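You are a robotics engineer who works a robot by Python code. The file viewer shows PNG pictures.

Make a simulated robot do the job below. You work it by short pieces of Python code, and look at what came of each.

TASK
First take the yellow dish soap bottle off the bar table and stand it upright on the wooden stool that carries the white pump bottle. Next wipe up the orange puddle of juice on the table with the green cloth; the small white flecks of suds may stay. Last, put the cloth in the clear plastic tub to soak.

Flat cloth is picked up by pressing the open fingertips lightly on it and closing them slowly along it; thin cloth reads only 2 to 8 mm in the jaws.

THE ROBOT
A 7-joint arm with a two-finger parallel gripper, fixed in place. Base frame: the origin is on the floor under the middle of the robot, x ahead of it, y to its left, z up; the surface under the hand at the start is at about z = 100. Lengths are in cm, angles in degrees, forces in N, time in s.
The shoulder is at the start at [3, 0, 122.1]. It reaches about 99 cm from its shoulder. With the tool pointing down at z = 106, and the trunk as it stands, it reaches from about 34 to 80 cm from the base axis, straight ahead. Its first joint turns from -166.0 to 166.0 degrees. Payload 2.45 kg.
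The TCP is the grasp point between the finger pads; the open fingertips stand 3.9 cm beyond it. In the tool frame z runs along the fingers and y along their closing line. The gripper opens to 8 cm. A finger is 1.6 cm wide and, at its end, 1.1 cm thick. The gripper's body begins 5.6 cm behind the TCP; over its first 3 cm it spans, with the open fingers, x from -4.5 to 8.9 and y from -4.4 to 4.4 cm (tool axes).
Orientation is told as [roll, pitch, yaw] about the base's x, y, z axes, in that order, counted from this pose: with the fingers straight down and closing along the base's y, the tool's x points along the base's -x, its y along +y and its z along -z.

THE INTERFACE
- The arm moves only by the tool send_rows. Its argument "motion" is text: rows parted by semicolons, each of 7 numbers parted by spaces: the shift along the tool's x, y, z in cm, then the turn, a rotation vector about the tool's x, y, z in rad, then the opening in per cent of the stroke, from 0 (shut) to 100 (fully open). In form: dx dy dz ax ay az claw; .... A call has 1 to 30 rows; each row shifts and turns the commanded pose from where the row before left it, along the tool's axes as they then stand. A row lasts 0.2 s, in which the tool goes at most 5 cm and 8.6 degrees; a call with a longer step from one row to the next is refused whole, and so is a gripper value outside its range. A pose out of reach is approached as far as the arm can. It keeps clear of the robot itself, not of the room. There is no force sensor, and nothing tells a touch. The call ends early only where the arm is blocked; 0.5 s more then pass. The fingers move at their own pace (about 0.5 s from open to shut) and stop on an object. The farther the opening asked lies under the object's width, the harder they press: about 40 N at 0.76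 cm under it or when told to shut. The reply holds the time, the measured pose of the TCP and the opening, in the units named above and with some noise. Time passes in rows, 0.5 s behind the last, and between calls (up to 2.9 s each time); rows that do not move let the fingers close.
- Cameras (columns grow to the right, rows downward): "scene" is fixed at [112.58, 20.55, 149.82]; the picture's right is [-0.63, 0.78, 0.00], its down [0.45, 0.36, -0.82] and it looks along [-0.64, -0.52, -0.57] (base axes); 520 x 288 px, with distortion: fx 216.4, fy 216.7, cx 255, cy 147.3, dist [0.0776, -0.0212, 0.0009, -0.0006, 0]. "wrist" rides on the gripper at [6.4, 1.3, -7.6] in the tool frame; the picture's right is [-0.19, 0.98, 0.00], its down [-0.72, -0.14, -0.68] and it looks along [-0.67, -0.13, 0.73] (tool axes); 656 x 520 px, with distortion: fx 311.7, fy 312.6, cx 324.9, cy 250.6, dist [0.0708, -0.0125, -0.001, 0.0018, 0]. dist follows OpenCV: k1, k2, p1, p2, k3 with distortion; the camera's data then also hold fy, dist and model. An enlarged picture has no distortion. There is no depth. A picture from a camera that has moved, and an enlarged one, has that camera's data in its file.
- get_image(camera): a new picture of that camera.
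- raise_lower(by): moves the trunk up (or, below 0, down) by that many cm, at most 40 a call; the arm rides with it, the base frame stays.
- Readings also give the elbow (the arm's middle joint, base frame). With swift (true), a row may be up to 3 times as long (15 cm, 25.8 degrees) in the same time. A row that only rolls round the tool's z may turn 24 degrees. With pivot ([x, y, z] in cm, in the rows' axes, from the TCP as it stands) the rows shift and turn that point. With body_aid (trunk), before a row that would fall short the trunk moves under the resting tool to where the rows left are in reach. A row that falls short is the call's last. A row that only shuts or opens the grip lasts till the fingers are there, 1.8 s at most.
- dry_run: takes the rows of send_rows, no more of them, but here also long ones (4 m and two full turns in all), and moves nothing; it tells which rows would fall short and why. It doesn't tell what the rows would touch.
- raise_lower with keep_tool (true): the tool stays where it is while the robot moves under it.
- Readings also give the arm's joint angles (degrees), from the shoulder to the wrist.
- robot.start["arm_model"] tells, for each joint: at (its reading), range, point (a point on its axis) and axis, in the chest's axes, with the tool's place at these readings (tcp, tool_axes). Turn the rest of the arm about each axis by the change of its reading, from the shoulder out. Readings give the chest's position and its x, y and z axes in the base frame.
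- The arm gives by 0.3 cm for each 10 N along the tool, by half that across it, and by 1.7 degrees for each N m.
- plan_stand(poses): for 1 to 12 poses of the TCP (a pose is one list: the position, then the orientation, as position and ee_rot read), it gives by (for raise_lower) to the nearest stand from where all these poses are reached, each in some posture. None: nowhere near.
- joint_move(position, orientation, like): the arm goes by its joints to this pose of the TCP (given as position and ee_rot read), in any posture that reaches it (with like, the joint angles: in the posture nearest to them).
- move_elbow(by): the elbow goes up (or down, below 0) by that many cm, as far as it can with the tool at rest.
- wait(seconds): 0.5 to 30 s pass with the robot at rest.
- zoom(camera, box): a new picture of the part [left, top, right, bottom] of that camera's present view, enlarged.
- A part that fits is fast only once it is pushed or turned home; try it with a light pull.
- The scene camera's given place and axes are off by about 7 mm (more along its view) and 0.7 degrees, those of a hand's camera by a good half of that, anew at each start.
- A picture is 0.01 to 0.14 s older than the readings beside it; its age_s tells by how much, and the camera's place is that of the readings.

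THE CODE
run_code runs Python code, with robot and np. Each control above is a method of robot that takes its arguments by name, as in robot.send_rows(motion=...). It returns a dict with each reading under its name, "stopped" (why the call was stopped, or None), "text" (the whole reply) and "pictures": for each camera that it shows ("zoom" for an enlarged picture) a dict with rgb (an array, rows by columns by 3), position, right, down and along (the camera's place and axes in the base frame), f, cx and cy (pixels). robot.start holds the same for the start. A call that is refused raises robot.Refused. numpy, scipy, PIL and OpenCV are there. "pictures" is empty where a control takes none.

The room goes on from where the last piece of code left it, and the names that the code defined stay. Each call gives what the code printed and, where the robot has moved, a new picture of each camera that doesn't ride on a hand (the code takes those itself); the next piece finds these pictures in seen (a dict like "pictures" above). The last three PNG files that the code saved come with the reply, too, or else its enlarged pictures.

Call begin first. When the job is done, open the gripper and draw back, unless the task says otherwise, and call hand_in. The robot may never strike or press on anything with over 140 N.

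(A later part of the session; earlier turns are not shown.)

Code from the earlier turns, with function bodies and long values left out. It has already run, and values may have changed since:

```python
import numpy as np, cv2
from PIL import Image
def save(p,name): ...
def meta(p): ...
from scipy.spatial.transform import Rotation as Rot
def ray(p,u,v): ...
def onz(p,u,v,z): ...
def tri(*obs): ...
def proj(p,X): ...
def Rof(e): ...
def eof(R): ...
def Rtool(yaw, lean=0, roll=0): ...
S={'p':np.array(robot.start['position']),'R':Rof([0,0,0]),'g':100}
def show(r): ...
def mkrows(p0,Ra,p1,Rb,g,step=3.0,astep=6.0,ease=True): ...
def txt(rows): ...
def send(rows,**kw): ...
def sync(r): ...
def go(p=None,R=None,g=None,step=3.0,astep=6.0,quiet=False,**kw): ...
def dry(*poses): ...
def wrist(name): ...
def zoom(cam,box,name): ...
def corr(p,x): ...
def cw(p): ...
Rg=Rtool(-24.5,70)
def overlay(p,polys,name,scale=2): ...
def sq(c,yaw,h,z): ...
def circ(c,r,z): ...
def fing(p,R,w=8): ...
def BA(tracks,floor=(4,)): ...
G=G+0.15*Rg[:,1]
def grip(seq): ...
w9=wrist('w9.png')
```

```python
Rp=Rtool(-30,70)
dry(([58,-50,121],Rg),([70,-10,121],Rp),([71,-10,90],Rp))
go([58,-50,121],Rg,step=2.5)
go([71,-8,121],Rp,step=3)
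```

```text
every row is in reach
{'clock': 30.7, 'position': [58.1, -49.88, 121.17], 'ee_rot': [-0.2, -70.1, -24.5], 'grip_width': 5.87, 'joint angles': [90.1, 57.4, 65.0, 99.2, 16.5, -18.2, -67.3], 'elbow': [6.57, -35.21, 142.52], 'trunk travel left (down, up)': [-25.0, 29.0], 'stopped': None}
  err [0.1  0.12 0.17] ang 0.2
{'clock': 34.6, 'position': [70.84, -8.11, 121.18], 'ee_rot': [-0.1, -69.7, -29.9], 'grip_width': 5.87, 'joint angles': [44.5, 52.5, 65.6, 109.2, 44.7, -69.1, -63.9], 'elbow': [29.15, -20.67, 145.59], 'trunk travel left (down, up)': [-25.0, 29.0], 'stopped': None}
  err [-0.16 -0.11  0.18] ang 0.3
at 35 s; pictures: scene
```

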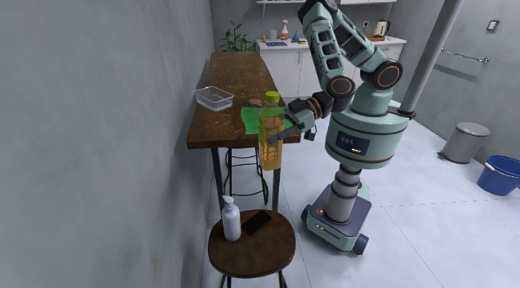

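```python
r=robot.move_elbow(by=15); show(r)
AM=robot.start['arm_model']
def fk(q,chest):
    pts=[np.array(p,float) for p in AM['point']]; ax=[np.array(a,float) for a in AM['axis']]; tcp=np.array(AM['tcp'],float)
    for i in range(7):
        Rr=Rot.from_rotvec(ax[i]/np.linalg.norm(ax[i])*np.radians(q[i]-AM['at'][i]))
        for j in range(i+1,7): pts[j]=pts[i]+Rr.apply(pts[j]-pts[i]); ax[j]=Rr.apply(ax[j])
        tcp=pts[i]+Rr.apply(tcp-pts[i])
    return np.array(pts+[tcp])+np.array(chest)
print(fk(r['joint angles'],r['chest position']))
```

```text
{'clock': 36.4, 'position': [70.85, -8.09, 121.17], 'ee_rot': [0.0, -69.7, -30.0], 'grip_width': 5.87, 'joint angles': [18.1, 33.8, 25.2, 109.1, 51.3, -48.3, -42.3], 'elbow': [28.2, -6.36, 153.61], 'trunk travel left (down, up)': [-25.0, 29.0], 'stopped': None}
[[  3.11  -0.05 104.83]
 [  3.11  -0.05 122.14]
 [  9.54  -2.14 132.25]
 [ 27.9   -6.38 153.85]
 [ 38.49  -4.19 147.36]
 [ 54.46   1.37 128.32]
 [ 60.15  -1.92 125.9 ]
 [ 71.    -8.2  121.29]]
at 36 s; pictures: scene
```

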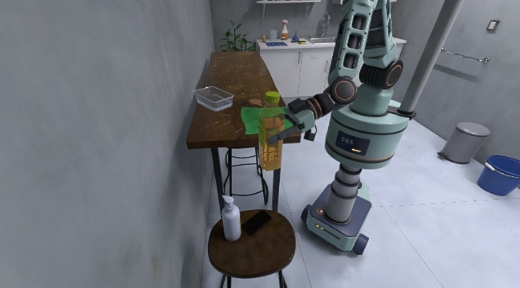

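```python
r=robot.move_elbow(by=5); show(r)
go([72,-10,106],Rp,step=3)
print(fk(S['r']['joint angles'],S['r']['chest position']))
r=robot.raise_lower(by=-20); show(r); S['p']=S['p']+[0,0,-20]
print(fk(r['joint angles'],r['chest position']))
z9=zoom('scene',[180,160,330,288],'z9.png')
```

```text
{'clock': 37.4, 'position': [70.97, -7.92, 121.05], 'ee_rot': [0.1, -69.7, -30.1], 'grip_width': 5.87, 'joint angles': [9.5, 32.2, 14.1, 109.1, 51.4, -44.2, -37.7], 'elbow': [27.75, -3.07, 154.38], 'trunk travel left (down, up)': [-25.0, 29.0], 'stopped': None}
{'clock': 39.6, 'position': [71.96, -10.18, 106.12], 'ee_rot': [0.0, -69.8, -30.1], 'grip_width': 5.87, 'joint angles': [11.0, 50.1, 13.3, 106.5, 36.9, -54.5, -24.1], 'elbow': [36.38, -5.54, 145.28], 'trunk travel left (down, up)': [-25.0, 29.0], 'stopped': None}
  err [-0.04 -0.18  0.12] ang 0.2
[[  3.11  -0.02 104.87]
 [  3.11  -0.02 122.18]
 [ 12.27  -1.79 129.98]
 [ 36.24  -5.53 145.25]
 [ 44.82  -4.24 136.09]
 [ 55.41  -0.58 113.22]
 [ 61.1   -3.86 110.8 ]
 [ 71.96 -10.12 106.19]]
{'clock': 42.7, 'position': [72.07, -9.95, 86.19], 'ee_rot': [0.0, -69.8, -30.1], 'grip_width': 5.87, 'joint angles': [10.9, 50.2, 13.2, 106.4, 37.0, -54.5, -24.1], 'elbow': [36.03, -5.47, 125.47], 'trunk travel left (down, up)': [-5.0, 49.0], 'stopped': None}
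[[  3.11  -0.01  85.05]
 [  3.11  -0.01 102.36]
 [ 12.29  -1.77 110.15]
 [ 36.29  -5.47 125.37]
 [ 44.87  -4.19 116.2 ]
 [ 55.45  -0.55  93.33]
 [ 61.13  -3.84  90.91]
 [ 71.99 -10.12  86.29]]
at 43 s; pictures: scene, z9.png
```

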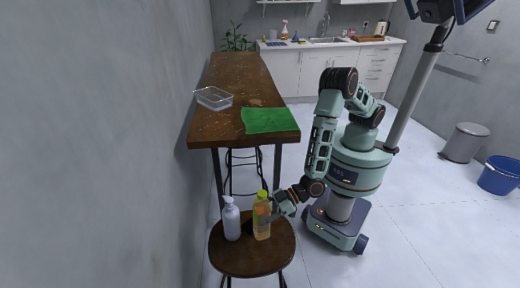

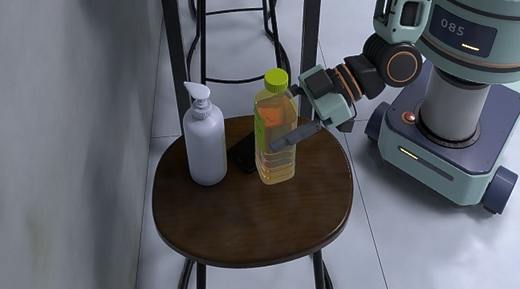

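```python
go([72.5,-10.5,76],Rp,step=2)
print(fk(S['r']['joint angles'],S['r']['chest position']))
w11=wrist('w11.png')
z10=zoom('scene',[215,190,305,270],'z10.png')
```

```text
{'clock': 44.8, 'position': [72.45, -10.45, 76.26], 'ee_rot': [0.0, -69.7, -30.1], 'grip_width': 5.87, 'joint angles': [10.6, 62.7, 12.2, 100.3, 31.9, -59.4, -19.7], 'elbow': [40.43, -6.1, 117.46], 'trunk travel left (down, up)': [-5.0, 49.0], 'stopped': None}
  err [-0.05  0.05  0.26] ang 0.3
[[  3.12  -0.06  84.67]
 [  3.12  -0.06 101.98]
 [ 13.74  -2.04 107.56]
 [ 40.44  -6.19 117.15]
 [ 47.96  -4.91 107.11]
 [ 56.    -1.03  83.26]
 [ 61.69  -4.31  80.84]
 [ 72.55 -10.57  76.22]]
at 45 s; pictures: scene, w11.png, z10.png
```

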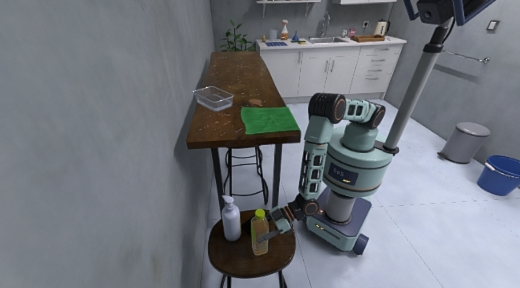

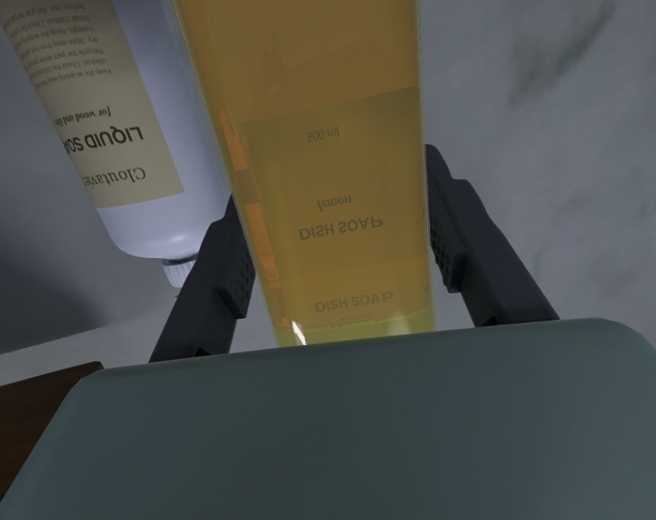

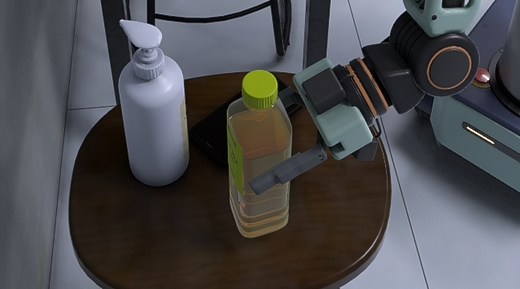

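```python
def patchshift(a,b,box):
    x0,y0,x1,y1=box
    A=cv2.cvtColor(a['rgb'].astype(np.uint8),cv2.COLOR_RGB2GRAY).astype(np.float32); Bm=cv2.cvtColor(b['rgb'].astype(np.uint8),cv2.COLOR_RGB2GRAY).astype(np.float32)
    m=cv2.matchTemplate(Bm[y0-25:y1+25,x0-25:x1+25],A[y0:y1,x0:x1],cv2.TM_CCOEFF_NORMED)
    _,v,_,l=cv2.minMaxLoc(m); return l[0]-25,l[1]-25,round(v,2)
for z in np.arange(75.2,73.1,-0.3):
    r=go([72.5,-10.5,z],Rp,quiet=True)
    w=robot.get_image(camera='wrist')['pictures']['wrist']
    e=r['position'][2]-z
    ps=patchshift(w11,w,(295,190,390,245))
    print('%.1f'%z,r['position'],r['ee_rot'],'e %.2f'%e,r['grip_width'],ps)
    if e>0.5 or abs(ps[1])>2: break
z10=zoom('scene',[215,190,305,270],'z10.png')
```

```text
75.2 [72.55, -10.55, 75.56] [0.0, -69.8, -30.1] e 0.36 5.87 (0, 0, 0.98)
74.9 [72.47, -10.5, 75.06] [0.0, -69.9, -29.8] e 0.16 5.87 (0, 0, 0.98)
74.6 [72.49, -10.39, 74.7] [0.0, -69.8, -29.8] e 0.10 5.87 (0, 0, 0.98)
74.3 [72.46, -10.53, 74.46] [0.0, -69.8, -29.8] e 0.16 5.87 (0, 0, 0.98)
74.0 [72.32, -10.55, 74.23] [0.0, -69.8, -30.0] e 0.23 5.87 (0, 0, 0.98)
73.7 [72.31, -10.55, 74.23] [0.1, -69.8, -30.0] e 0.53 5.87 (0, 0, 0.98)
at 48 s; pictures: scene, z10.png
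```

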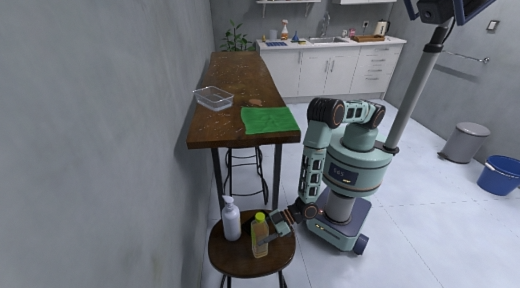

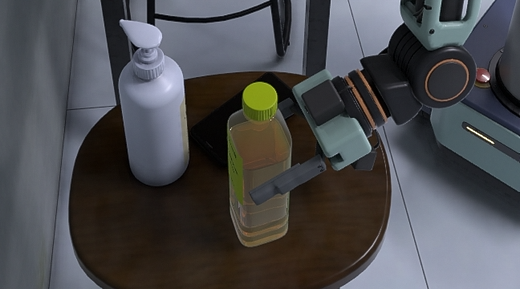

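```python
r=go([72.5,-10.5,73.4],Rp)
w=robot.get_image(camera='wrist')['pictures']['wrist']; print(patchshift(w11,w,(295,190,390,245)))
```

```text
{'clock': 48.5, 'position': [72.3, -10.53, 74.22], 'ee_rot': [0.0, -69.9, -29.9], 'grip_width': 5.87, 'joint angles': [10.2, 65.3, 11.7, 98.7, 31.2, -60.3, -18.8], 'elbow': [40.89, -6.12, 115.5], 'trunk travel left (down, up)': [-5.0, 49.0], 'stopped': None}
  err [-0.2  -0.03  0.82] ang 0.1
(0, 0, 0.98)
at 48 s; pictures: scene
```

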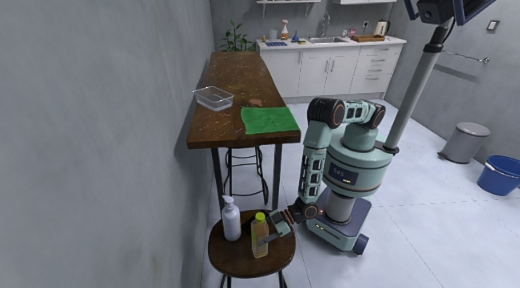

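```python
r=go([72.4,-10.5,74.0],Rp)
r=grip([66,72,76,82,90,100,100,100])
w12=wrist('w12.png')
go(S['p']-12*Rp[:,2],Rp,step=1.5)
w13=wrist('w13.png')
z10=zoom('scene',[200,180,310,280],'z10.png')
```

```text
{'clock': 49.1, 'position': [72.43, -10.51, 74.22], 'ee_rot': [0.6, -70.1, -30.5], 'grip_width': 5.87, 'joint angles': [10.3, 65.2, 11.7, 99.2, 30.8, -60.7, -18.2], 'elbow': [40.88, -6.1, 115.34], 'trunk travel left (down, up)': [-5.0, 49.0], 'stopped': None}
  err [ 0.03 -0.01  0.22] ang 0.2
{'clock': 51.4, 'position': [72.29, -10.58, 74.26], 'ee_rot': [0.2, -69.8, -30.1], 'grip_width': 7.96, 'joint angles': [10.2, 65.2, 11.6, 99.0, 31.0, -60.3, -18.4], 'elbow': [40.9, -6.14, 115.57], 'trunk travel left (down, up)': [-5.0, 49.0], 'stopped': None}
{'clock': 54.0, 'position': [62.6, -5.09, 78.3], 'ee_rot': [0.3, -69.8, -30.1], 'grip_width': 7.96, 'joint angles': [7.0, 56.3, 14.6, 119.3, 35.1, -72.1, -13.7], 'elbow': [38.66, -3.5, 121.43], 'trunk travel left (down, up)': [-5.0, 49.0], 'stopped': None}
  err [-0.03 -0.23  0.2 ] ang 0.3
at 54 s; pictures: scene, w12.png, w13.png, z10.png
```

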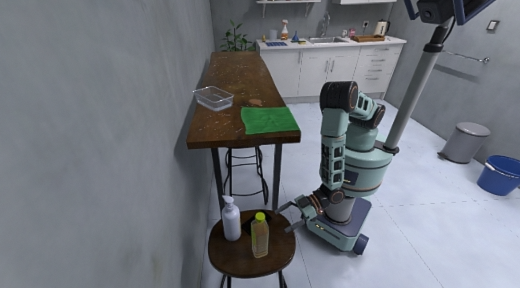

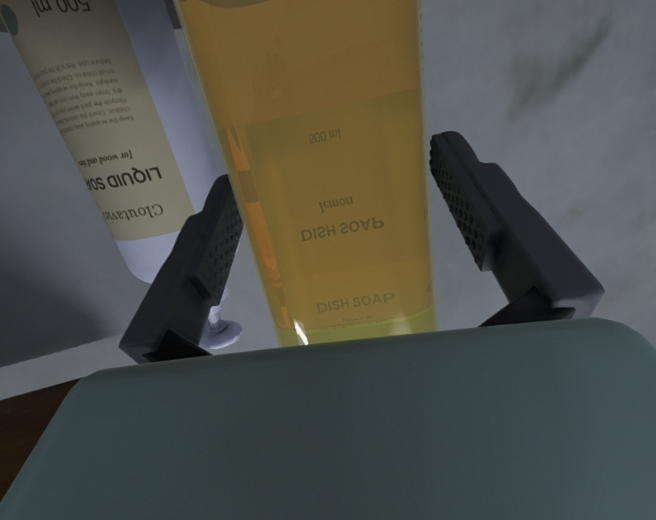

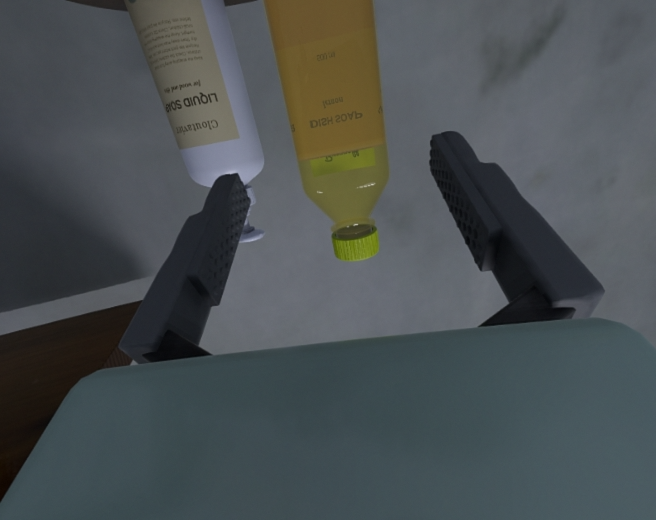

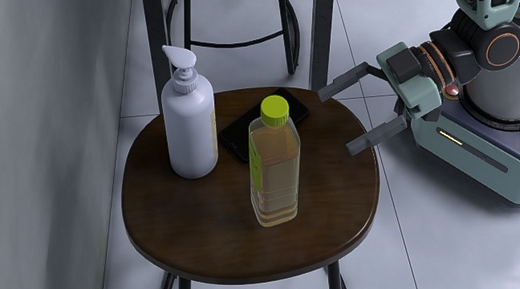

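```python
r=robot.raise_lower(by=20); show(r); S['p']=S['p']+[0,0,20]
go([60,-5,122],Rtool(-30,30))
go([32,-36,125],Rtool(-50,-5))
w14=wrist('w14.png')
go([20,-42,125],Rtool(-55,0))
w15=wrist('w15.png')
```

```text
{'clock': 57.0, 'position': [62.59, -4.9, 98.32], 'ee_rot': [0.2, -69.8, -30.1], 'grip_width': 7.96, 'joint angles': [7.3, 56.2, 15.0, 119.3, 35.1, -72.2, -14.0], 'elbow': [38.47, -3.44, 141.48], 'trunk travel left (down, up)': [-25.0, 29.0], 'stopped': None}
{'clock': 59.8, 'position': [59.98, -5.24, 122.3], 'ee_rot': [-0.1, -29.8, -30.0], 'grip_width': 7.96, 'joint angles': [25.1, 19.7, 30.1, 110.1, 133.3, -35.0, -113.7], 'elbow': [19.06, -5.35, 159.18], 'trunk travel left (down, up)': [-25.0, 29.0], 'stopped': None}
  err [-0.02 -0.24  0.3 ] ang 0.2
{'clock': 63.5, 'position': [32.07, -36.13, 125.02], 'ee_rot': [0.0, 5.4, -50.0], 'grip_width': 7.96, 'joint angles': [108.9, 38.6, 82.2, 105.6, 142.8, -77.3, -145.8], 'elbow': [-1.66, -25.51, 153.49], 'trunk travel left (down, up)': [-25.0, 29.0], 'stopped': None}
  err [ 0.07 -0.13  0.02] ang 0.4
{'clock': 65.4, 'position': [19.88, -42.42, 125.21], 'ee_rot': [-0.1, 0.2, -54.8], 'grip_width': 7.96, 'joint angles': [130.9, 42.5, 90.6, 110.0, 135.9, -76.0, -151.8], 'elbow': [-11.99, -23.15, 151.94], 'trunk travel left (down, up)': [-25.0, 29.0], 'stopped': None}
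  err [-0.12 -0.42  0.21] ang 0.3
at 65 s; pictures: scene, w14.png, w15.png
```

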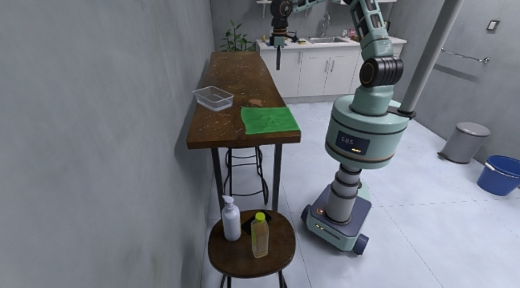

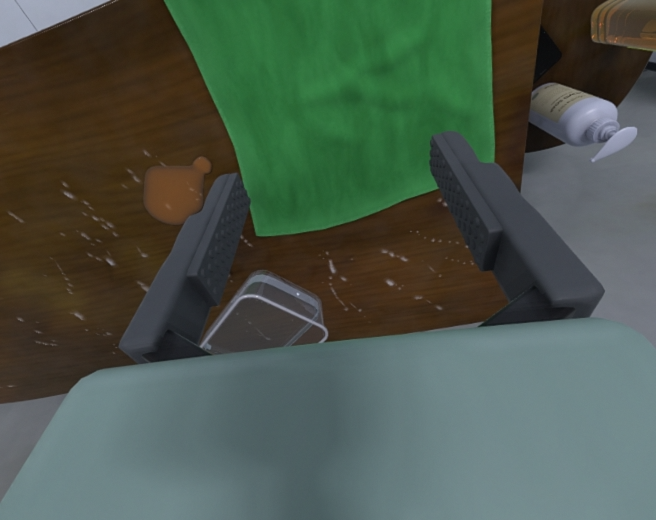

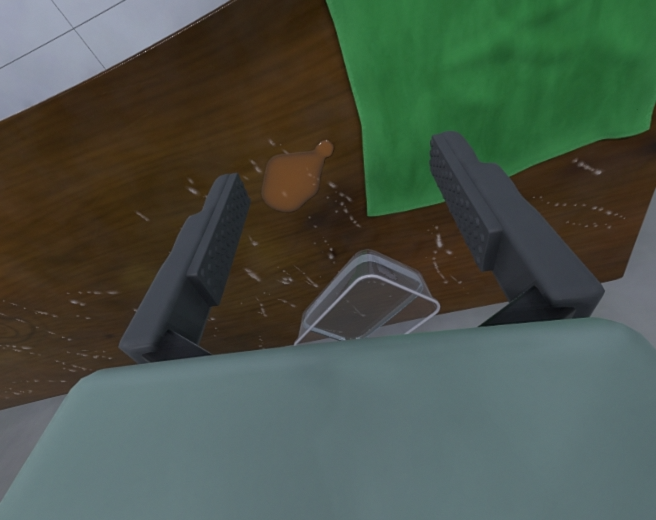

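```python
go([30,-38,138],Rtool(-50,0))
r=robot.joint_move(position=[30,-38,138],orientation=list(eof(Rtool(-50,0))),like=[51,8,0,95,0,75,0]); show(r); sync(r)
ZT=99.9
def ortho(p,name,z=ZT,x=(0,75),y=(-90,-10),s=10):
    q=cw(p)
    xs=np.arange(x[0],x[1],1/s); ys=np.arange(y[1],y[0],-1/s)
    Xg,Yg=np.meshgrid(xs,ys); Pp=np.stack([Xg,Yg,np.full_like(Xg,z)],-1).reshape(-1,3)-q['position']
    c=np.stack([Pp@q['right'],Pp@q['down'],Pp@q['along']],-1)
    a=c[:,0]/c[:,2]; b=c[:,1]/c[:,2]; r2=a*a+b*b
    d=q.get('dist'); 
    if d is not None:
        k=1+d[0]*r2+d[1]*r2*r2; a,b=a*k+2*d[2]*a*b+d[3]*(r2+2*a*a), b*k+d[2]*(r2+2*b*b)+2*d[3]*a*b
    u=a*q['f']+q['cx']; v=b*q.get('fy',q['f'])+q['cy']; bad=(c[:,2]<=0)|(r2>3); u[bad]=-10
    im=cv2.remap(p['rgb'].astype(np.uint8),u.reshape(Xg.shape).astype(np.float32),v.reshape(Xg.shape).astype(np.float32),cv2.INTER_LINEAR)
    im=np.clip(im.astype(float)*1.3,0,255).astype(np.uint8)
    for gx in range(int(np.ceil(x[0]/5)*5),x[1],5):
        for gy in range(int(np.ceil(y[0]/5)*5),y[1],5):
            cv2.drawMarker(im,(int((gx-x[0])*s),int((y[1]-gy)*s)),(255,255,0),cv2.MARKER_CROSS,5 if (gx%10 or gy%10) else 9)
        cv2.putText(im,str(gx),(int((gx-x[0])*s)-8,12),0,0.4,(255,255,255))
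    for gy in range(int(np.ceil(y[0]/5)*5),y[1],5): cv2.putText(im,str(gy),(2,int((y[1]-gy)*s)+4),0,0.4,(255,255,255))
    Image.fromarray(im).save(name); return im
go([28,-36,132],Rtool(-55,-8))
w16=wrist('w16.png')
ortho(w16,'o16.png'); ortho(w15,'o15.png');
```

```text
{'clock': 67.5, 'position': [29.77, -38.15, 138.28], 'ee_rot': [-0.2, 0.1, -50.3], 'grip_width': 7.96, 'joint angles': [116.2, 40.7, 99.4, 93.5, 139.7, -93.6, -146.5], 'elbow': [-4.91, -24.97, 153.36], 'trunk travel left (down, up)': [-25.0, 29.0], 'stopped': None}
  err [-0.23 -0.15  0.28] ang 0.4
Traceback (most recent call last):
  File "code27", line 3, in <module>
    r=robot.joint_move(position=[30,-38,138],orientation=list(eof(Rtool(-50,0))),like=[51,8,0,95,0,75,0]); show(r); sync(r)
Refused: it found no way there; nothing moved
at 68 s; pictures: scene
```

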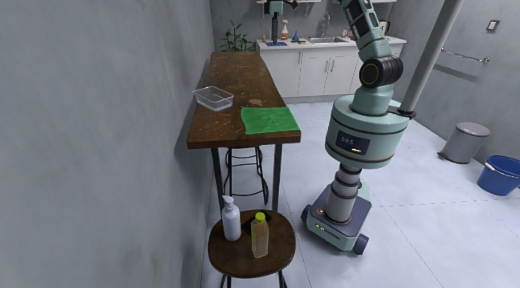

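```python
dry(([42,-40,136],Rtool(-43,45)))
go([42,-40,136],Rtool(-43,45))
try:
    r=robot.joint_move(position=[40,-38,134],orientation=list(eof(Rtool(-43,20))),like=[43,8,0,100,0,50,0]); show(r); sync(r)
except robot.Refused as e: print(e)
```

```text
every row is in reach
{'clock': 70.1, 'position': [41.98, -40.25, 136.06], 'ee_rot': [0.0, -44.8, -43.1], 'grip_width': 7.96, 'joint angles': [118.9, 37.1, 99.9, 111.5, 107.9, -45.1, -127.5], 'elbow': [-5.15, -23.05, 154.84], 'trunk travel left (down, up)': [-25.0, 29.0], 'stopped': None}
  err [-0.02 -0.25  0.06] ang 0.2
{'clock': 75.2, 'position': [39.95, -38.01, 134.0], 'ee_rot': [0.2, -19.9, -42.9], 'grip_width': 7.96, 'joint angles': [48.1, 7.8, 1.9, 101.5, 1.3, 50.9, -3.9], 'elbow': [9.49, -6.79, 161.67], 'trunk travel left (down, up)': [-25.0, 29.0], 'stopped': None}
at 75 s; pictures: scene
```

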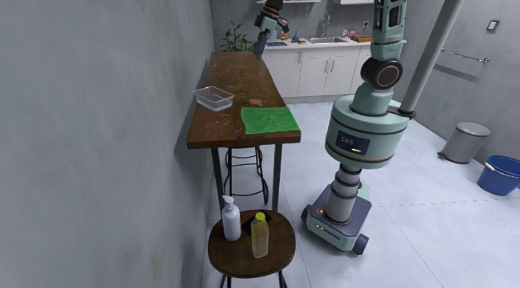

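```python
S['p']=np.array([40,-38,134.]); S['R']=Rtool(-43,20)
ZT=99.8
def ortho(p,name,z=ZT,x=(0,75),y=(-90,-10),s=10):
    q=cw(p)
    xs=np.arange(x[0],x[1],1/s); ys=np.arange(y[1],y[0],-1/s)
    Xg,Yg=np.meshgrid(xs,ys); Pp=np.stack([Xg,Yg,np.full_like(Xg,z)],-1).reshape(-1,3)-q['position']
    c=np.stack([Pp@q['right'],Pp@q['down'],Pp@q['along']],-1)
    a=c[:,0]/c[:,2]; b=c[:,1]/c[:,2]; r2=a*a+b*b
    d=q.get('dist'); 
    if d is not None:
        k=1+d[0]*r2+d[1]*r2*r2; a,b=a*k+2*d[2]*a*b+d[3]*(r2+2*a*a), b*k+d[2]*(r2+2*b*b)+2*d[3]*a*b
    u=a*q['f']+q['cx']; v=b*q.get('fy',q['f'])+q['cy']; bad=(c[:,2]<=0)|(r2>3); u[bad]=-10
    im=cv2.remap(p['rgb'].astype(np.uint8),u.reshape(Xg.shape).astype(np.float32),v.reshape(Xg.shape).astype(np.float32),cv2.INTER_LINEAR)
    im=np.clip(im.astype(float)*1.3,0,255).astype(np.uint8)
    for gx in range(int(np.ceil(x[0]/5)*5),x[1],5):
        for gy in range(int(np.ceil(y[0]/5)*5),y[1],5):
            cv2.drawMarker(im,(int((gx-x[0])*s),int((y[1]-gy)*s)),(255,255,0),cv2.MARKER_CROSS,5 if (gx%10 or gy%10) else 9)
        cv2.putText(im,str(gx),(int((gx-x[0])*s)-8,12),0,0.4,(255,255,255))
    for gy in range(int(np.ceil(y[0]/5)*5),y[1],5): cv2.putText(im,str(gy),(2,int((y[1]-gy)*s)+4),0,0.4,(255,255,255))
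    Image.fromarray(im).save(name); return im
go([38,-56,130],Rtool(-58,0))
w16=wrist('w16.png')
ortho(w16,'o16.png')
go([26,-30,130],Rtool(-50,-8))
w17=robot.get_image(camera='wrist')['pictures']['wrist']
ortho(w17,'o17.png');
```

```text
{'clock': 77.4, 'position': [37.93, -56.17, 130.03], 'ee_rot': [0.0, 0.2, -58.1], 'grip_width': 7.96, 'joint angles': [53.9, 38.9, -8.2, 58.6, 5.2, 83.0, -2.9], 'elbow': [19.14, -23.28, 150.99], 'trunk travel left (down, up)': [-25.0, 29.0], 'stopped': None}
  err [-0.07 -0.17  0.03] ang 0.2
{'clock': 80.2, 'position': [25.96, -30.05, 130.13], 'ee_rot': [0.2, 7.9, -50.3], 'grip_width': 7.96, 'joint angles': [45.5, 1.5, -7.2, 113.4, 0.0, 73.0, -2.5], 'elbow': [5.96, -4.1, 162.62], 'trunk travel left (down, up)': [-25.0, 29.0], 'stopped': None}
  err [-0.04 -0.05  0.13] ang 0.4
at 80 s; pictures: scene, w16.png, o16.png, o17.png
```

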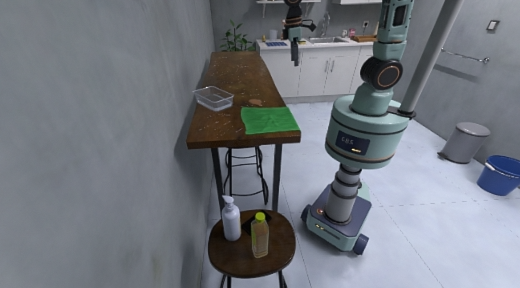

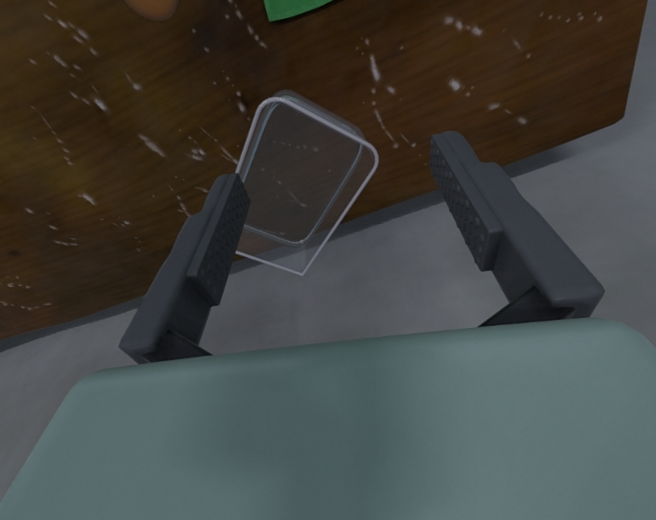

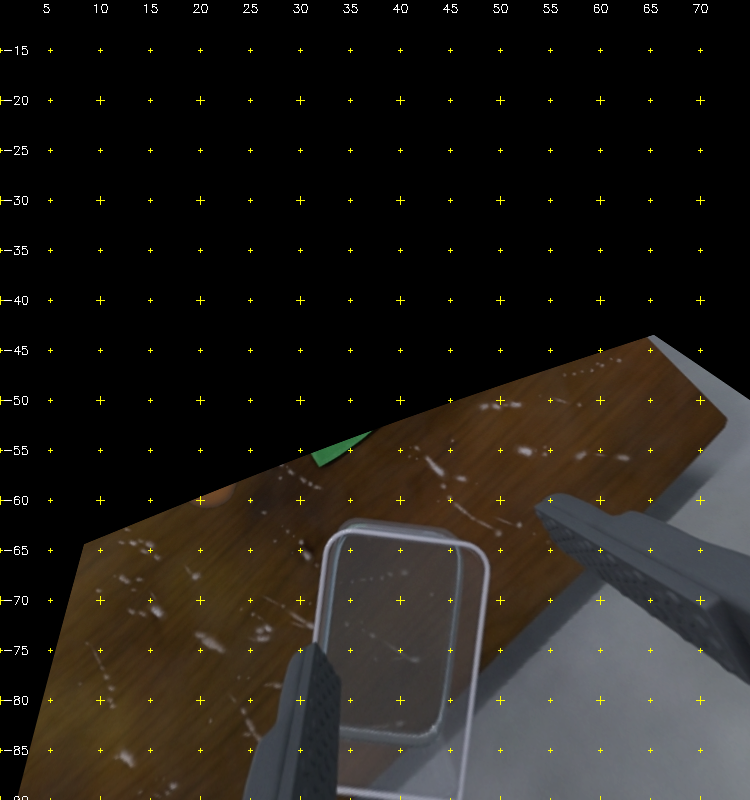

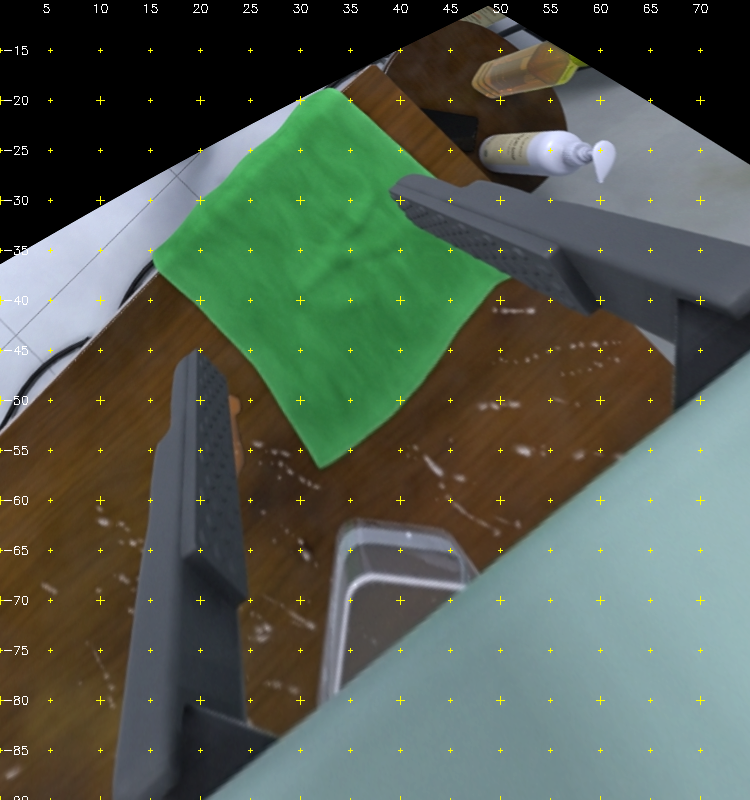

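```python
ims=[];fp={}
for g in [100,50,0]:
    r=grip([g,g,g,g])
    w=robot.get_image(camera='wrist')['pictures']['wrist']; fp[g]=(w,r)
    p_,R_=np.array(r['position']),Rof(r['ee_rot'])
    overlay(w,fing(p_,R_,r['grip_width']),'t.png',3)
    ims.append(np.array(Image.open('t.png'))[330:1000,560:1600])
Image.fromarray(np.vstack(ims)).save('f.png')
import os; os.remove('t.png')
r=grip([100,100])
```

```text
{'clock': 81.1, 'position': [25.98, -30.07, 130.12], 'ee_rot': [0.3, 8.0, -50.3], 'grip_width': 7.96, 'joint angles': [45.5, 1.5, -7.3, 113.4, 0.0, 73.0, -2.5], 'elbow': [6.28, -3.99, 162.41], 'trunk travel left (down, up)': [-25.0, 29.0], 'stopped': None}
{'clock': 82.7, 'position': [25.94, -30.03, 130.13], 'ee_rot': [0.3, 8.0, -50.3], 'grip_width': 3.96, 'joint angles': [45.5, 1.5, -7.3, 113.4, 0.0, 73.1, -2.5], 'elbow': [6.31, -3.94, 162.55], 'trunk travel left (down, up)': [-25.0, 29.0], 'stopped': None}
{'clock': 84.1, 'position': [25.97, -30.04, 130.09], 'ee_rot': [0.2, 8.0, -50.3], 'grip_width': 0.03, 'joint angles': [45.4, 1.5, -7.3, 113.4, 0.0, 73.0, -2.5], 'elbow': [6.18, -3.95, 162.5], 'trunk travel left (down, up)': [-25.0, 29.0], 'stopped': None}
{'clock': 85.3, 'position': [25.96, -30.05, 130.18], 'ee_rot': [0.2, 8.0, -50.3], 'grip_width': 8.01, 'joint angles': [45.4, 1.5, -7.3, 113.3, 0.0, 73.2, -2.5], 'elbow': [6.01, -3.81, 162.65], 'trunk travel left (down, up)': [-25.0, 29.0], 'stopped': None}
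at 85 s; pictures: scene
```

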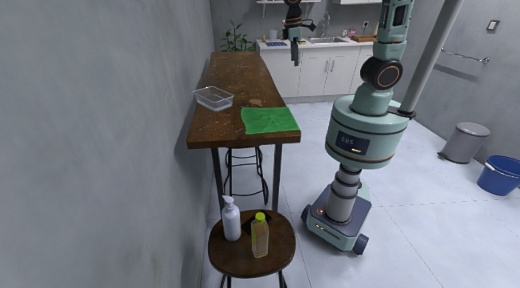

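View /workdir/runs/start0/f.png

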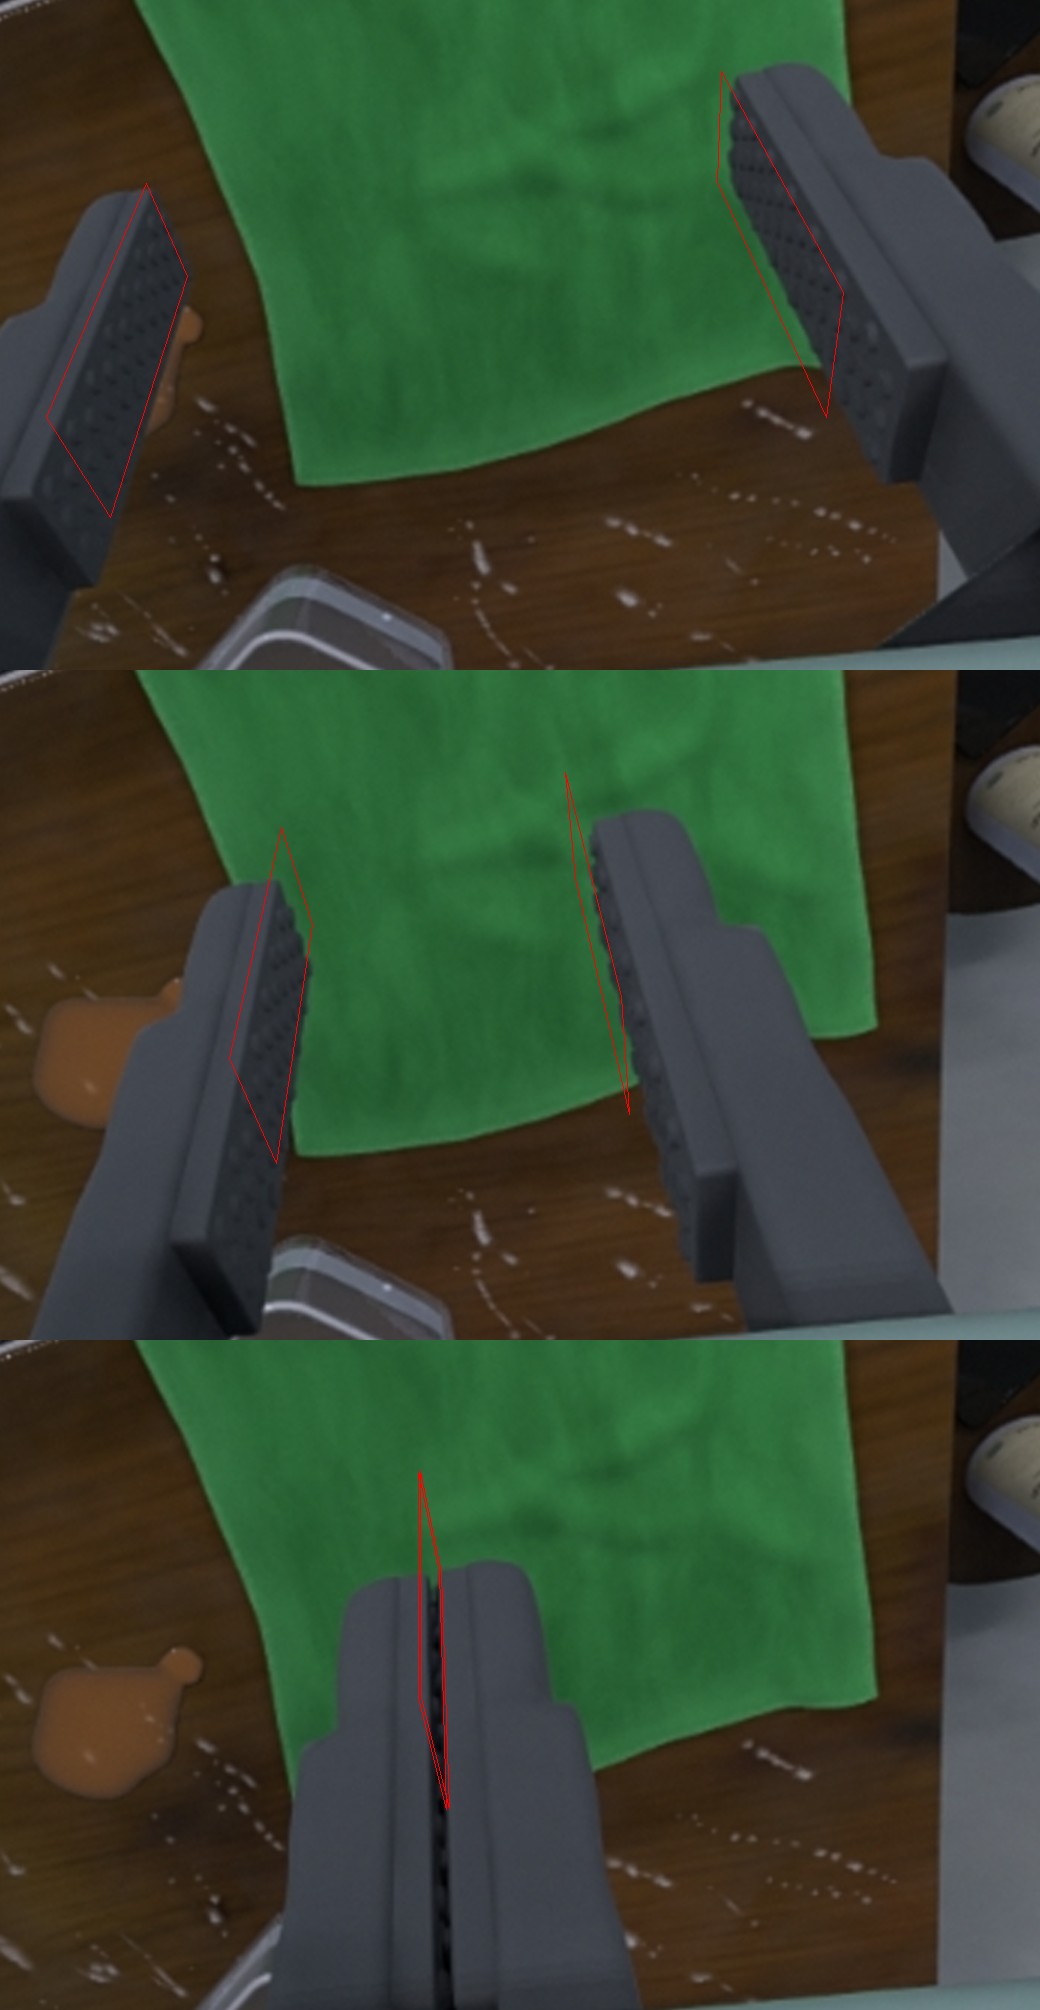

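```python
for g,uvs in {100:[(235,172.7),(432.3,135.7)],50:[(278.3,179.7),(384.7,161.3)],0:[(330.3,188)]}.items():
    w,r=fp[g]; p_,R_=np.array(r['position']),Rof(r['ee_rot'])
    for uv in uvs:
        o,d=ray(cw(w),*uv); o=R_.T@(o-p_); d=R_.T@d
        print(g,o+d*(0.8-o[0])/d[0])
w=w9; 
for w,uv in [(w11,(428,144))]:
    p_=np.array([72.45,-10.45,76.26]);R_=Rof([0,-69.7,-30.1])
    o,d=ray(cw(w),*uv); o=R_.T@(o-p_); d=R_.T@d; print(o+d*(0.8-o[0])/d[0])
```

```text
100 [ 0.8  -3.93  3.72]
100 [0.8  4.13 3.61]
50 [ 0.8  -1.88  2.46]
50 [0.8  2.18 2.36]
0 [0.8  0.15 1.22]
[0.8  3.76 3.16]
at 85 s; pictures: none, as the robot has not moved
```

```python
Rc=Rtool(-45,0); Cc=np.array([32.8,-36.3])
go([*Cc,112],Rc)
go([*Cc,105.5],Rc,step=1.5)
for z in np.arange(105.0,102.9,-0.25):
    r=go([*Cc,z],Rc,quiet=True)
    e=r['position'][2]-z
    print('%.2f'%z,r['position'],r['ee_rot'],'e %.2f'%e,r['grip_width'])
    if e>0.4: break
w18=wrist('w18.png')
z11=zoom('scene',[228,75,310,140],'z11.png')
```

```text
{'clock': 87.6, 'position': [32.69, -36.19, 112.03], 'ee_rot': [0.0, 0.2, -45.0], 'grip_width': 8.01, 'joint angles': [47.3, 22.8, -4.0, 116.2, 2.3, 41.2, -7.7], 'elbow': [15.86, -14.51, 158.26], 'trunk travel left (down, up)': [-25.0, 29.0], 'stopped': None}
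  err [-0.11  0.11  0.03] ang 0.2
{'clock': 89.5, 'position': [32.85, -36.23, 105.48], 'ee_rot': [0.0, 0.1, -45.1], 'grip_width': 8.01, 'joint angles': [47.5, 29.8, -3.6, 117.9, 3.3, 32.5, -8.4], 'elbow': [18.72, -17.81, 155.55], 'trunk travel left (down, up)': [-25.0, 29.0], 'stopped': None}
  err [ 0.05  0.07 -0.02] ang 0.1
105.00 [32.88, -36.19, 104.95] [0.0, 0.1, -45.0] e -0.05 8.01
104.75 [32.89, -36.41, 104.83] [0.0, 0.1, -45.0] e 0.08 8.01
104.50 [32.82, -36.35, 104.67] [0.0, 0.1, -45.1] e 0.17 8.01
104.25 [32.84, -36.22, 104.38] [0.0, 0.1, -45.1] e 0.13 8.01
104.00 [32.8, -36.29, 104.07] [0.0, 0.1, -45.0] e 0.07 7.94
103.75 [32.78, -36.29, 104.03] [0.0, 0.0, -45.0] e 0.28 7.94
103.50 [32.78, -36.31, 104.08] [0.0, 0.0, -45.0] e 0.58 7.92
at 93 s; pictures: scene, w18.png, z11.png
```

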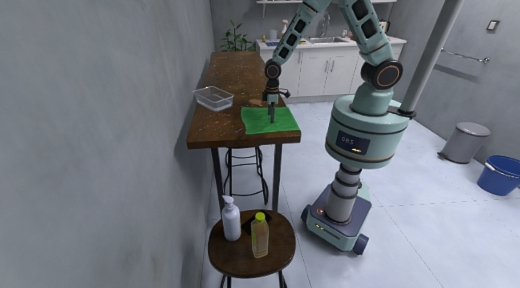

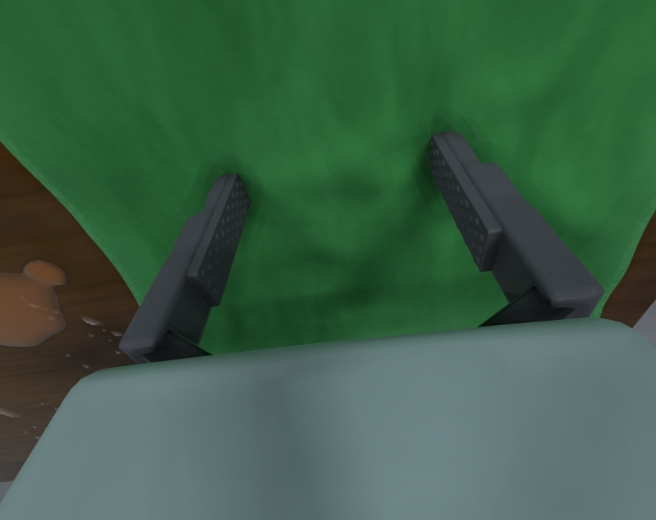

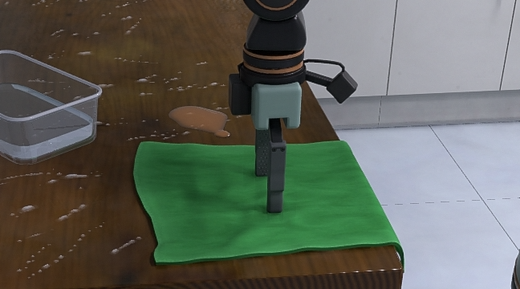

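```python
go([*Cc,103.8],Rc,quiet=True)
def close_along(g0,g1,k=0.0245,dg=5):
    rows=[]; g=g0
    while g>g1:
        g2=max(g1,g-dg); rows.append([0,0,0,0,0,0,g2]); rows.append([0,0,k*(g-g2),0,0,0,g2]); g=g2
    # rows that only change the grip last until the fingers are there
    r=send(rows); S['p']=S['p']+S['R'][:,2]*k*(g0-g1); S['g']=g1; S['r']=r
    print(g1,r['position'],'cmd',S['p'],'e %.2f'%(r['position'][2]-S['p'][2]),r['grip_width'],r['clock'])
    return r
close_along(100,85); close_along(85,70); close_along(70,50)
w19=wrist('w19.png')
```

```text
85 [32.77, -36.31, 103.81] cmd [ 32.8  -36.3  103.43] e 0.38 6.73 109.3
70 [32.75, -36.14, 103.38] cmd [ 32.8  -36.3  103.06] e 0.32 5.47 125.2
50 [32.86, -36.29, 102.87] cmd [ 32.8  -36.3  102.57] e 0.30 3.9 146.4
at 146 s; pictures: scene, w19.png
```

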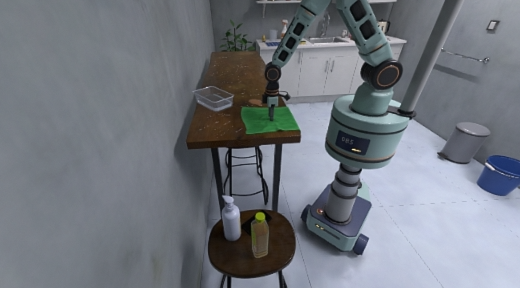

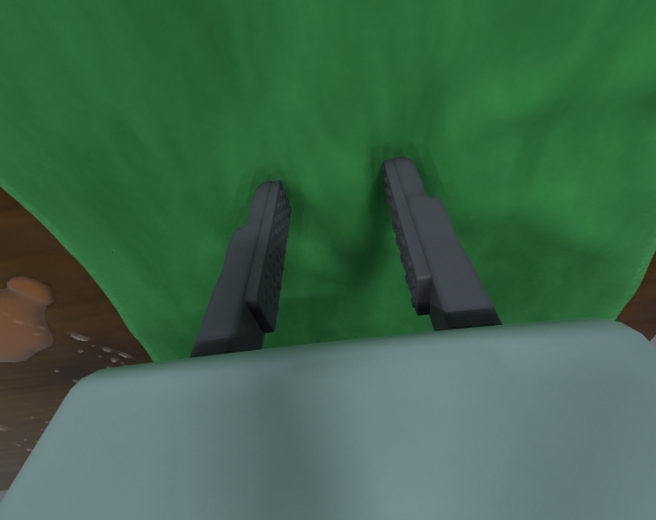

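```python
close_along(50,30); close_along(30,10)
w19=wrist('w19.png')
close_along(10,0,k=0.012)
r=grip([0,0])
w20=wrist('w20.png')
z11=zoom('scene',[228,75,310,140],'z11.png')
```

```text
30 [32.82, -36.26, 102.42] cmd [ 32.8  -36.3  102.08] e 0.34 2.32 162.8
10 [32.71, -36.37, 101.87] cmd [ 32.8  -36.3  101.59] e 0.28 0.74 179.4
0 [32.76, -36.32, 101.85] cmd [ 32.8  -36.3  101.47] e 0.38 0.33 180.9
{'clock': 181.4, 'position': [32.77, -36.32, 101.85], 'ee_rot': [-0.1, -0.2, -45.1], 'grip_width': 0.33, 'joint angles': [47.7, 34.2, -3.3, 118.3, 3.8, 27.4, -8.9], 'elbow': [20.38, -19.42, 153.74], 'trunk travel left (down, up)': [-25.0, 29.0], 'stopped': None}
at 181 s; pictures: scene, w19.png, w20.png, z11.png
```

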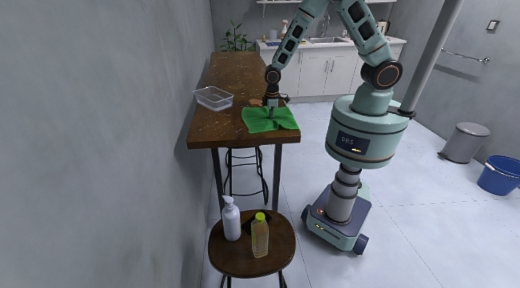

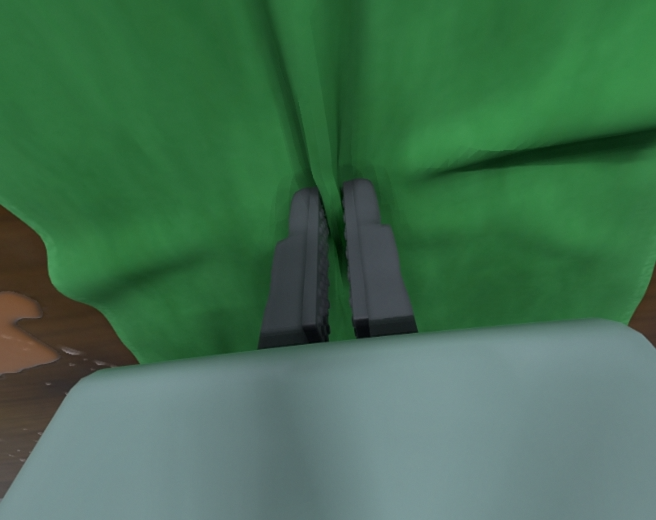

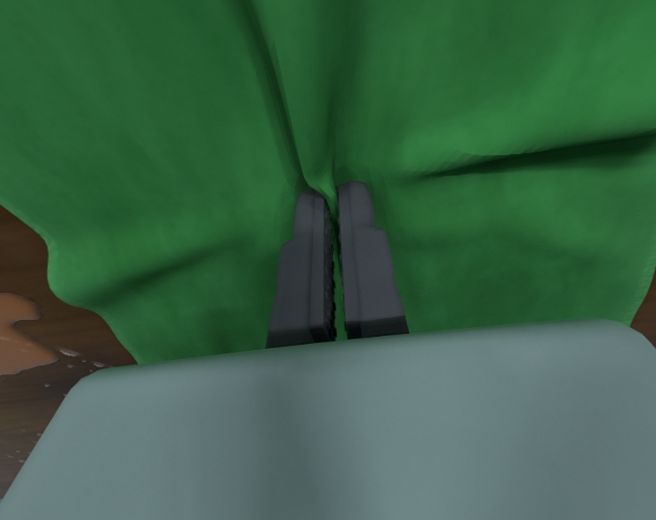

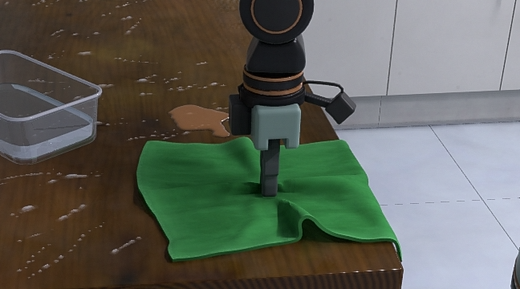

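```python
go([33,-38,110],Rc,step=1.2)
z11=zoom('scene',[218,55,320,140],'z11.png')
go([32,-43,126],Rc,step=1.8)
w21=wrist('w21.png')
z12=zoom('scene',[190,20,330,140],'z12.png')
```

```text
{'clock': 183.9, 'position': [32.93, -37.94, 110.12], 'ee_rot': [-0.1, -0.2, -45.1], 'grip_width': 0.33, 'joint angles': [48.0, 26.2, -4.5, 114.4, 2.9, 39.3, -9.4], 'elbow': [17.14, -16.06, 157.0], 'trunk travel left (down, up)': [-25.0, 29.0], 'stopped': None}
  err [-0.07  0.06  0.12] ang 0.2
{'clock': 186.8, 'position': [31.94, -43.04, 125.97], 'ee_rot': [-0.1, -0.1, -45.1], 'grip_width': 0.33, 'joint angles': [50.6, 18.3, -6.7, 98.1, 2.2, 63.5, -13.0], 'elbow': [12.79, -13.24, 159.24], 'trunk travel left (down, up)': [-25.0, 29.0], 'stopped': None}
  err [-0.06 -0.04 -0.03] ang 0.2
at 188 s; pictures: scene, z11.png, w21.png, z12.png
```

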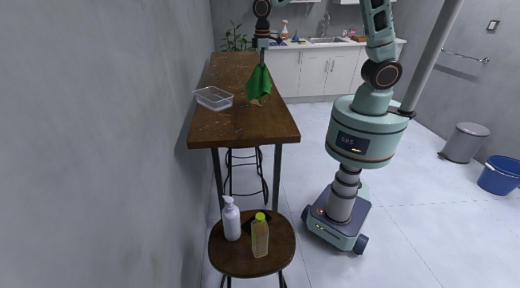

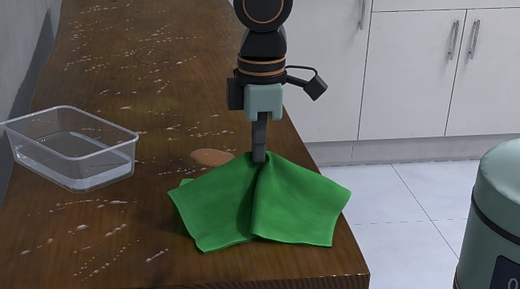

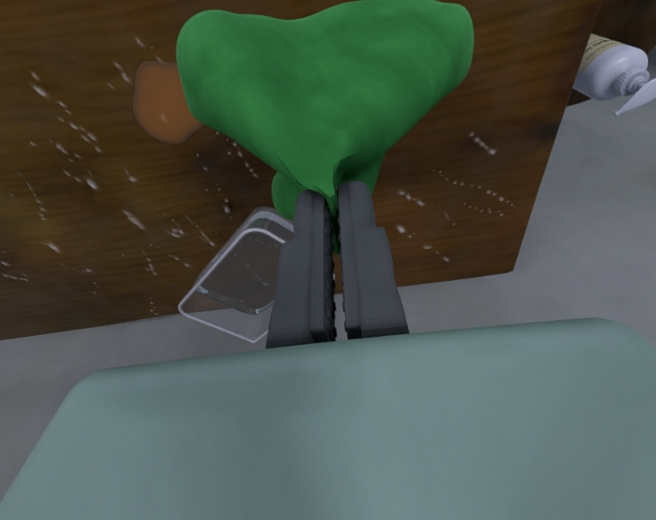

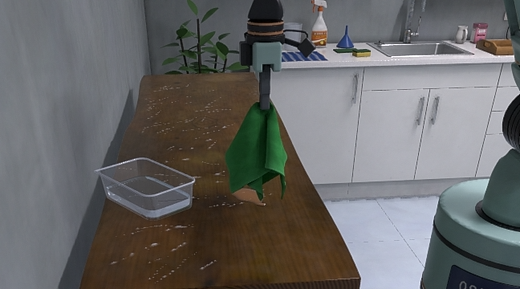

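```python
for uv in [(262,185),(275,156),(312,152),(326,141),(333,151),(319,187),(296,209),(272,207)]: print(onz(cw(w15),*uv,99.9)[:2],end=' ')
print()
Pc=np.array([20.5,-55.0])
go([22,-53,126],Rc,step=2)
go([*Pc,106],Rc,step=1.8)
z13=zoom('scene',[200,60,310,140],'z13.png')
for z in np.arange(105.0,101.4,-0.4):
    r=go([*Pc,z],Rc,quiet=True)
    e=r['position'][2]-z
    print('%.2f'%z,r['position'],r['ee_rot'],'e %.2f'%e,r['grip_width'])
    if e>0.3: break
w22=wrist('w22.png')
z14=zoom('scene',[200,60,310,140],'z14.png')
```

```text
[ 17.92 -57.78] [ 18.26 -53.55] [ 21.94 -51.4 ] [ 22.88 -49.62] [ 24.06 -50.34] [ 24.41 -55.21] [ 22.93 -59.43] [ 19.98 -60.4 ] 
{'clock': 194.2, 'position': [22.0, -52.93, 126.13], 'ee_rot': [0.0, -0.1, -45.1], 'grip_width': 0.33, 'joint angles': [64.3, 24.3, -8.1, 88.7, 3.6, 67.0, -28.2], 'elbow': [11.58, -18.28, 157.18], 'trunk travel left (down, up)': [-25.0, 29.0], 'stopped': None}
  err [0.   0.07 0.13] ang 0.1
{'clock': 197.8, 'position': [20.45, -55.0, 106.11], 'ee_rot': [0.0, -0.1, -44.9], 'grip_width': 0.33, 'joint angles': [67.2, 39.8, -7.3, 96.6, 6.6, 43.9, -32.6], 'elbow': [13.72, -26.95, 150.61], 'trunk travel left (down, up)': [-25.0, 29.0], 'stopped': None}
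  err [-0.05  0.    0.11] ang 0.1
105.00 [20.39, -54.94, 105.01] [-0.1, -0.1, -44.9] e 0.01 0.33
104.60 [20.36, -55.02, 104.64] [-0.1, -0.1, -44.9] e 0.04 0.33
104.20 [20.41, -55.11, 104.34] [-0.1, -0.1, -44.9] e 0.14 0.33
103.80 [20.36, -54.97, 103.9] [-0.1, -0.1, -44.9] e 0.10 0.33
103.40 [20.46, -54.97, 103.63] [-0.1, -0.2, -44.9] e 0.23 0.33
103.00 [20.33, -54.95, 103.35] [-0.1, -0.1, -44.9] e 0.35 0.33
at 202 s; pictures: scene, z13.png, w22.png, z14.png
```

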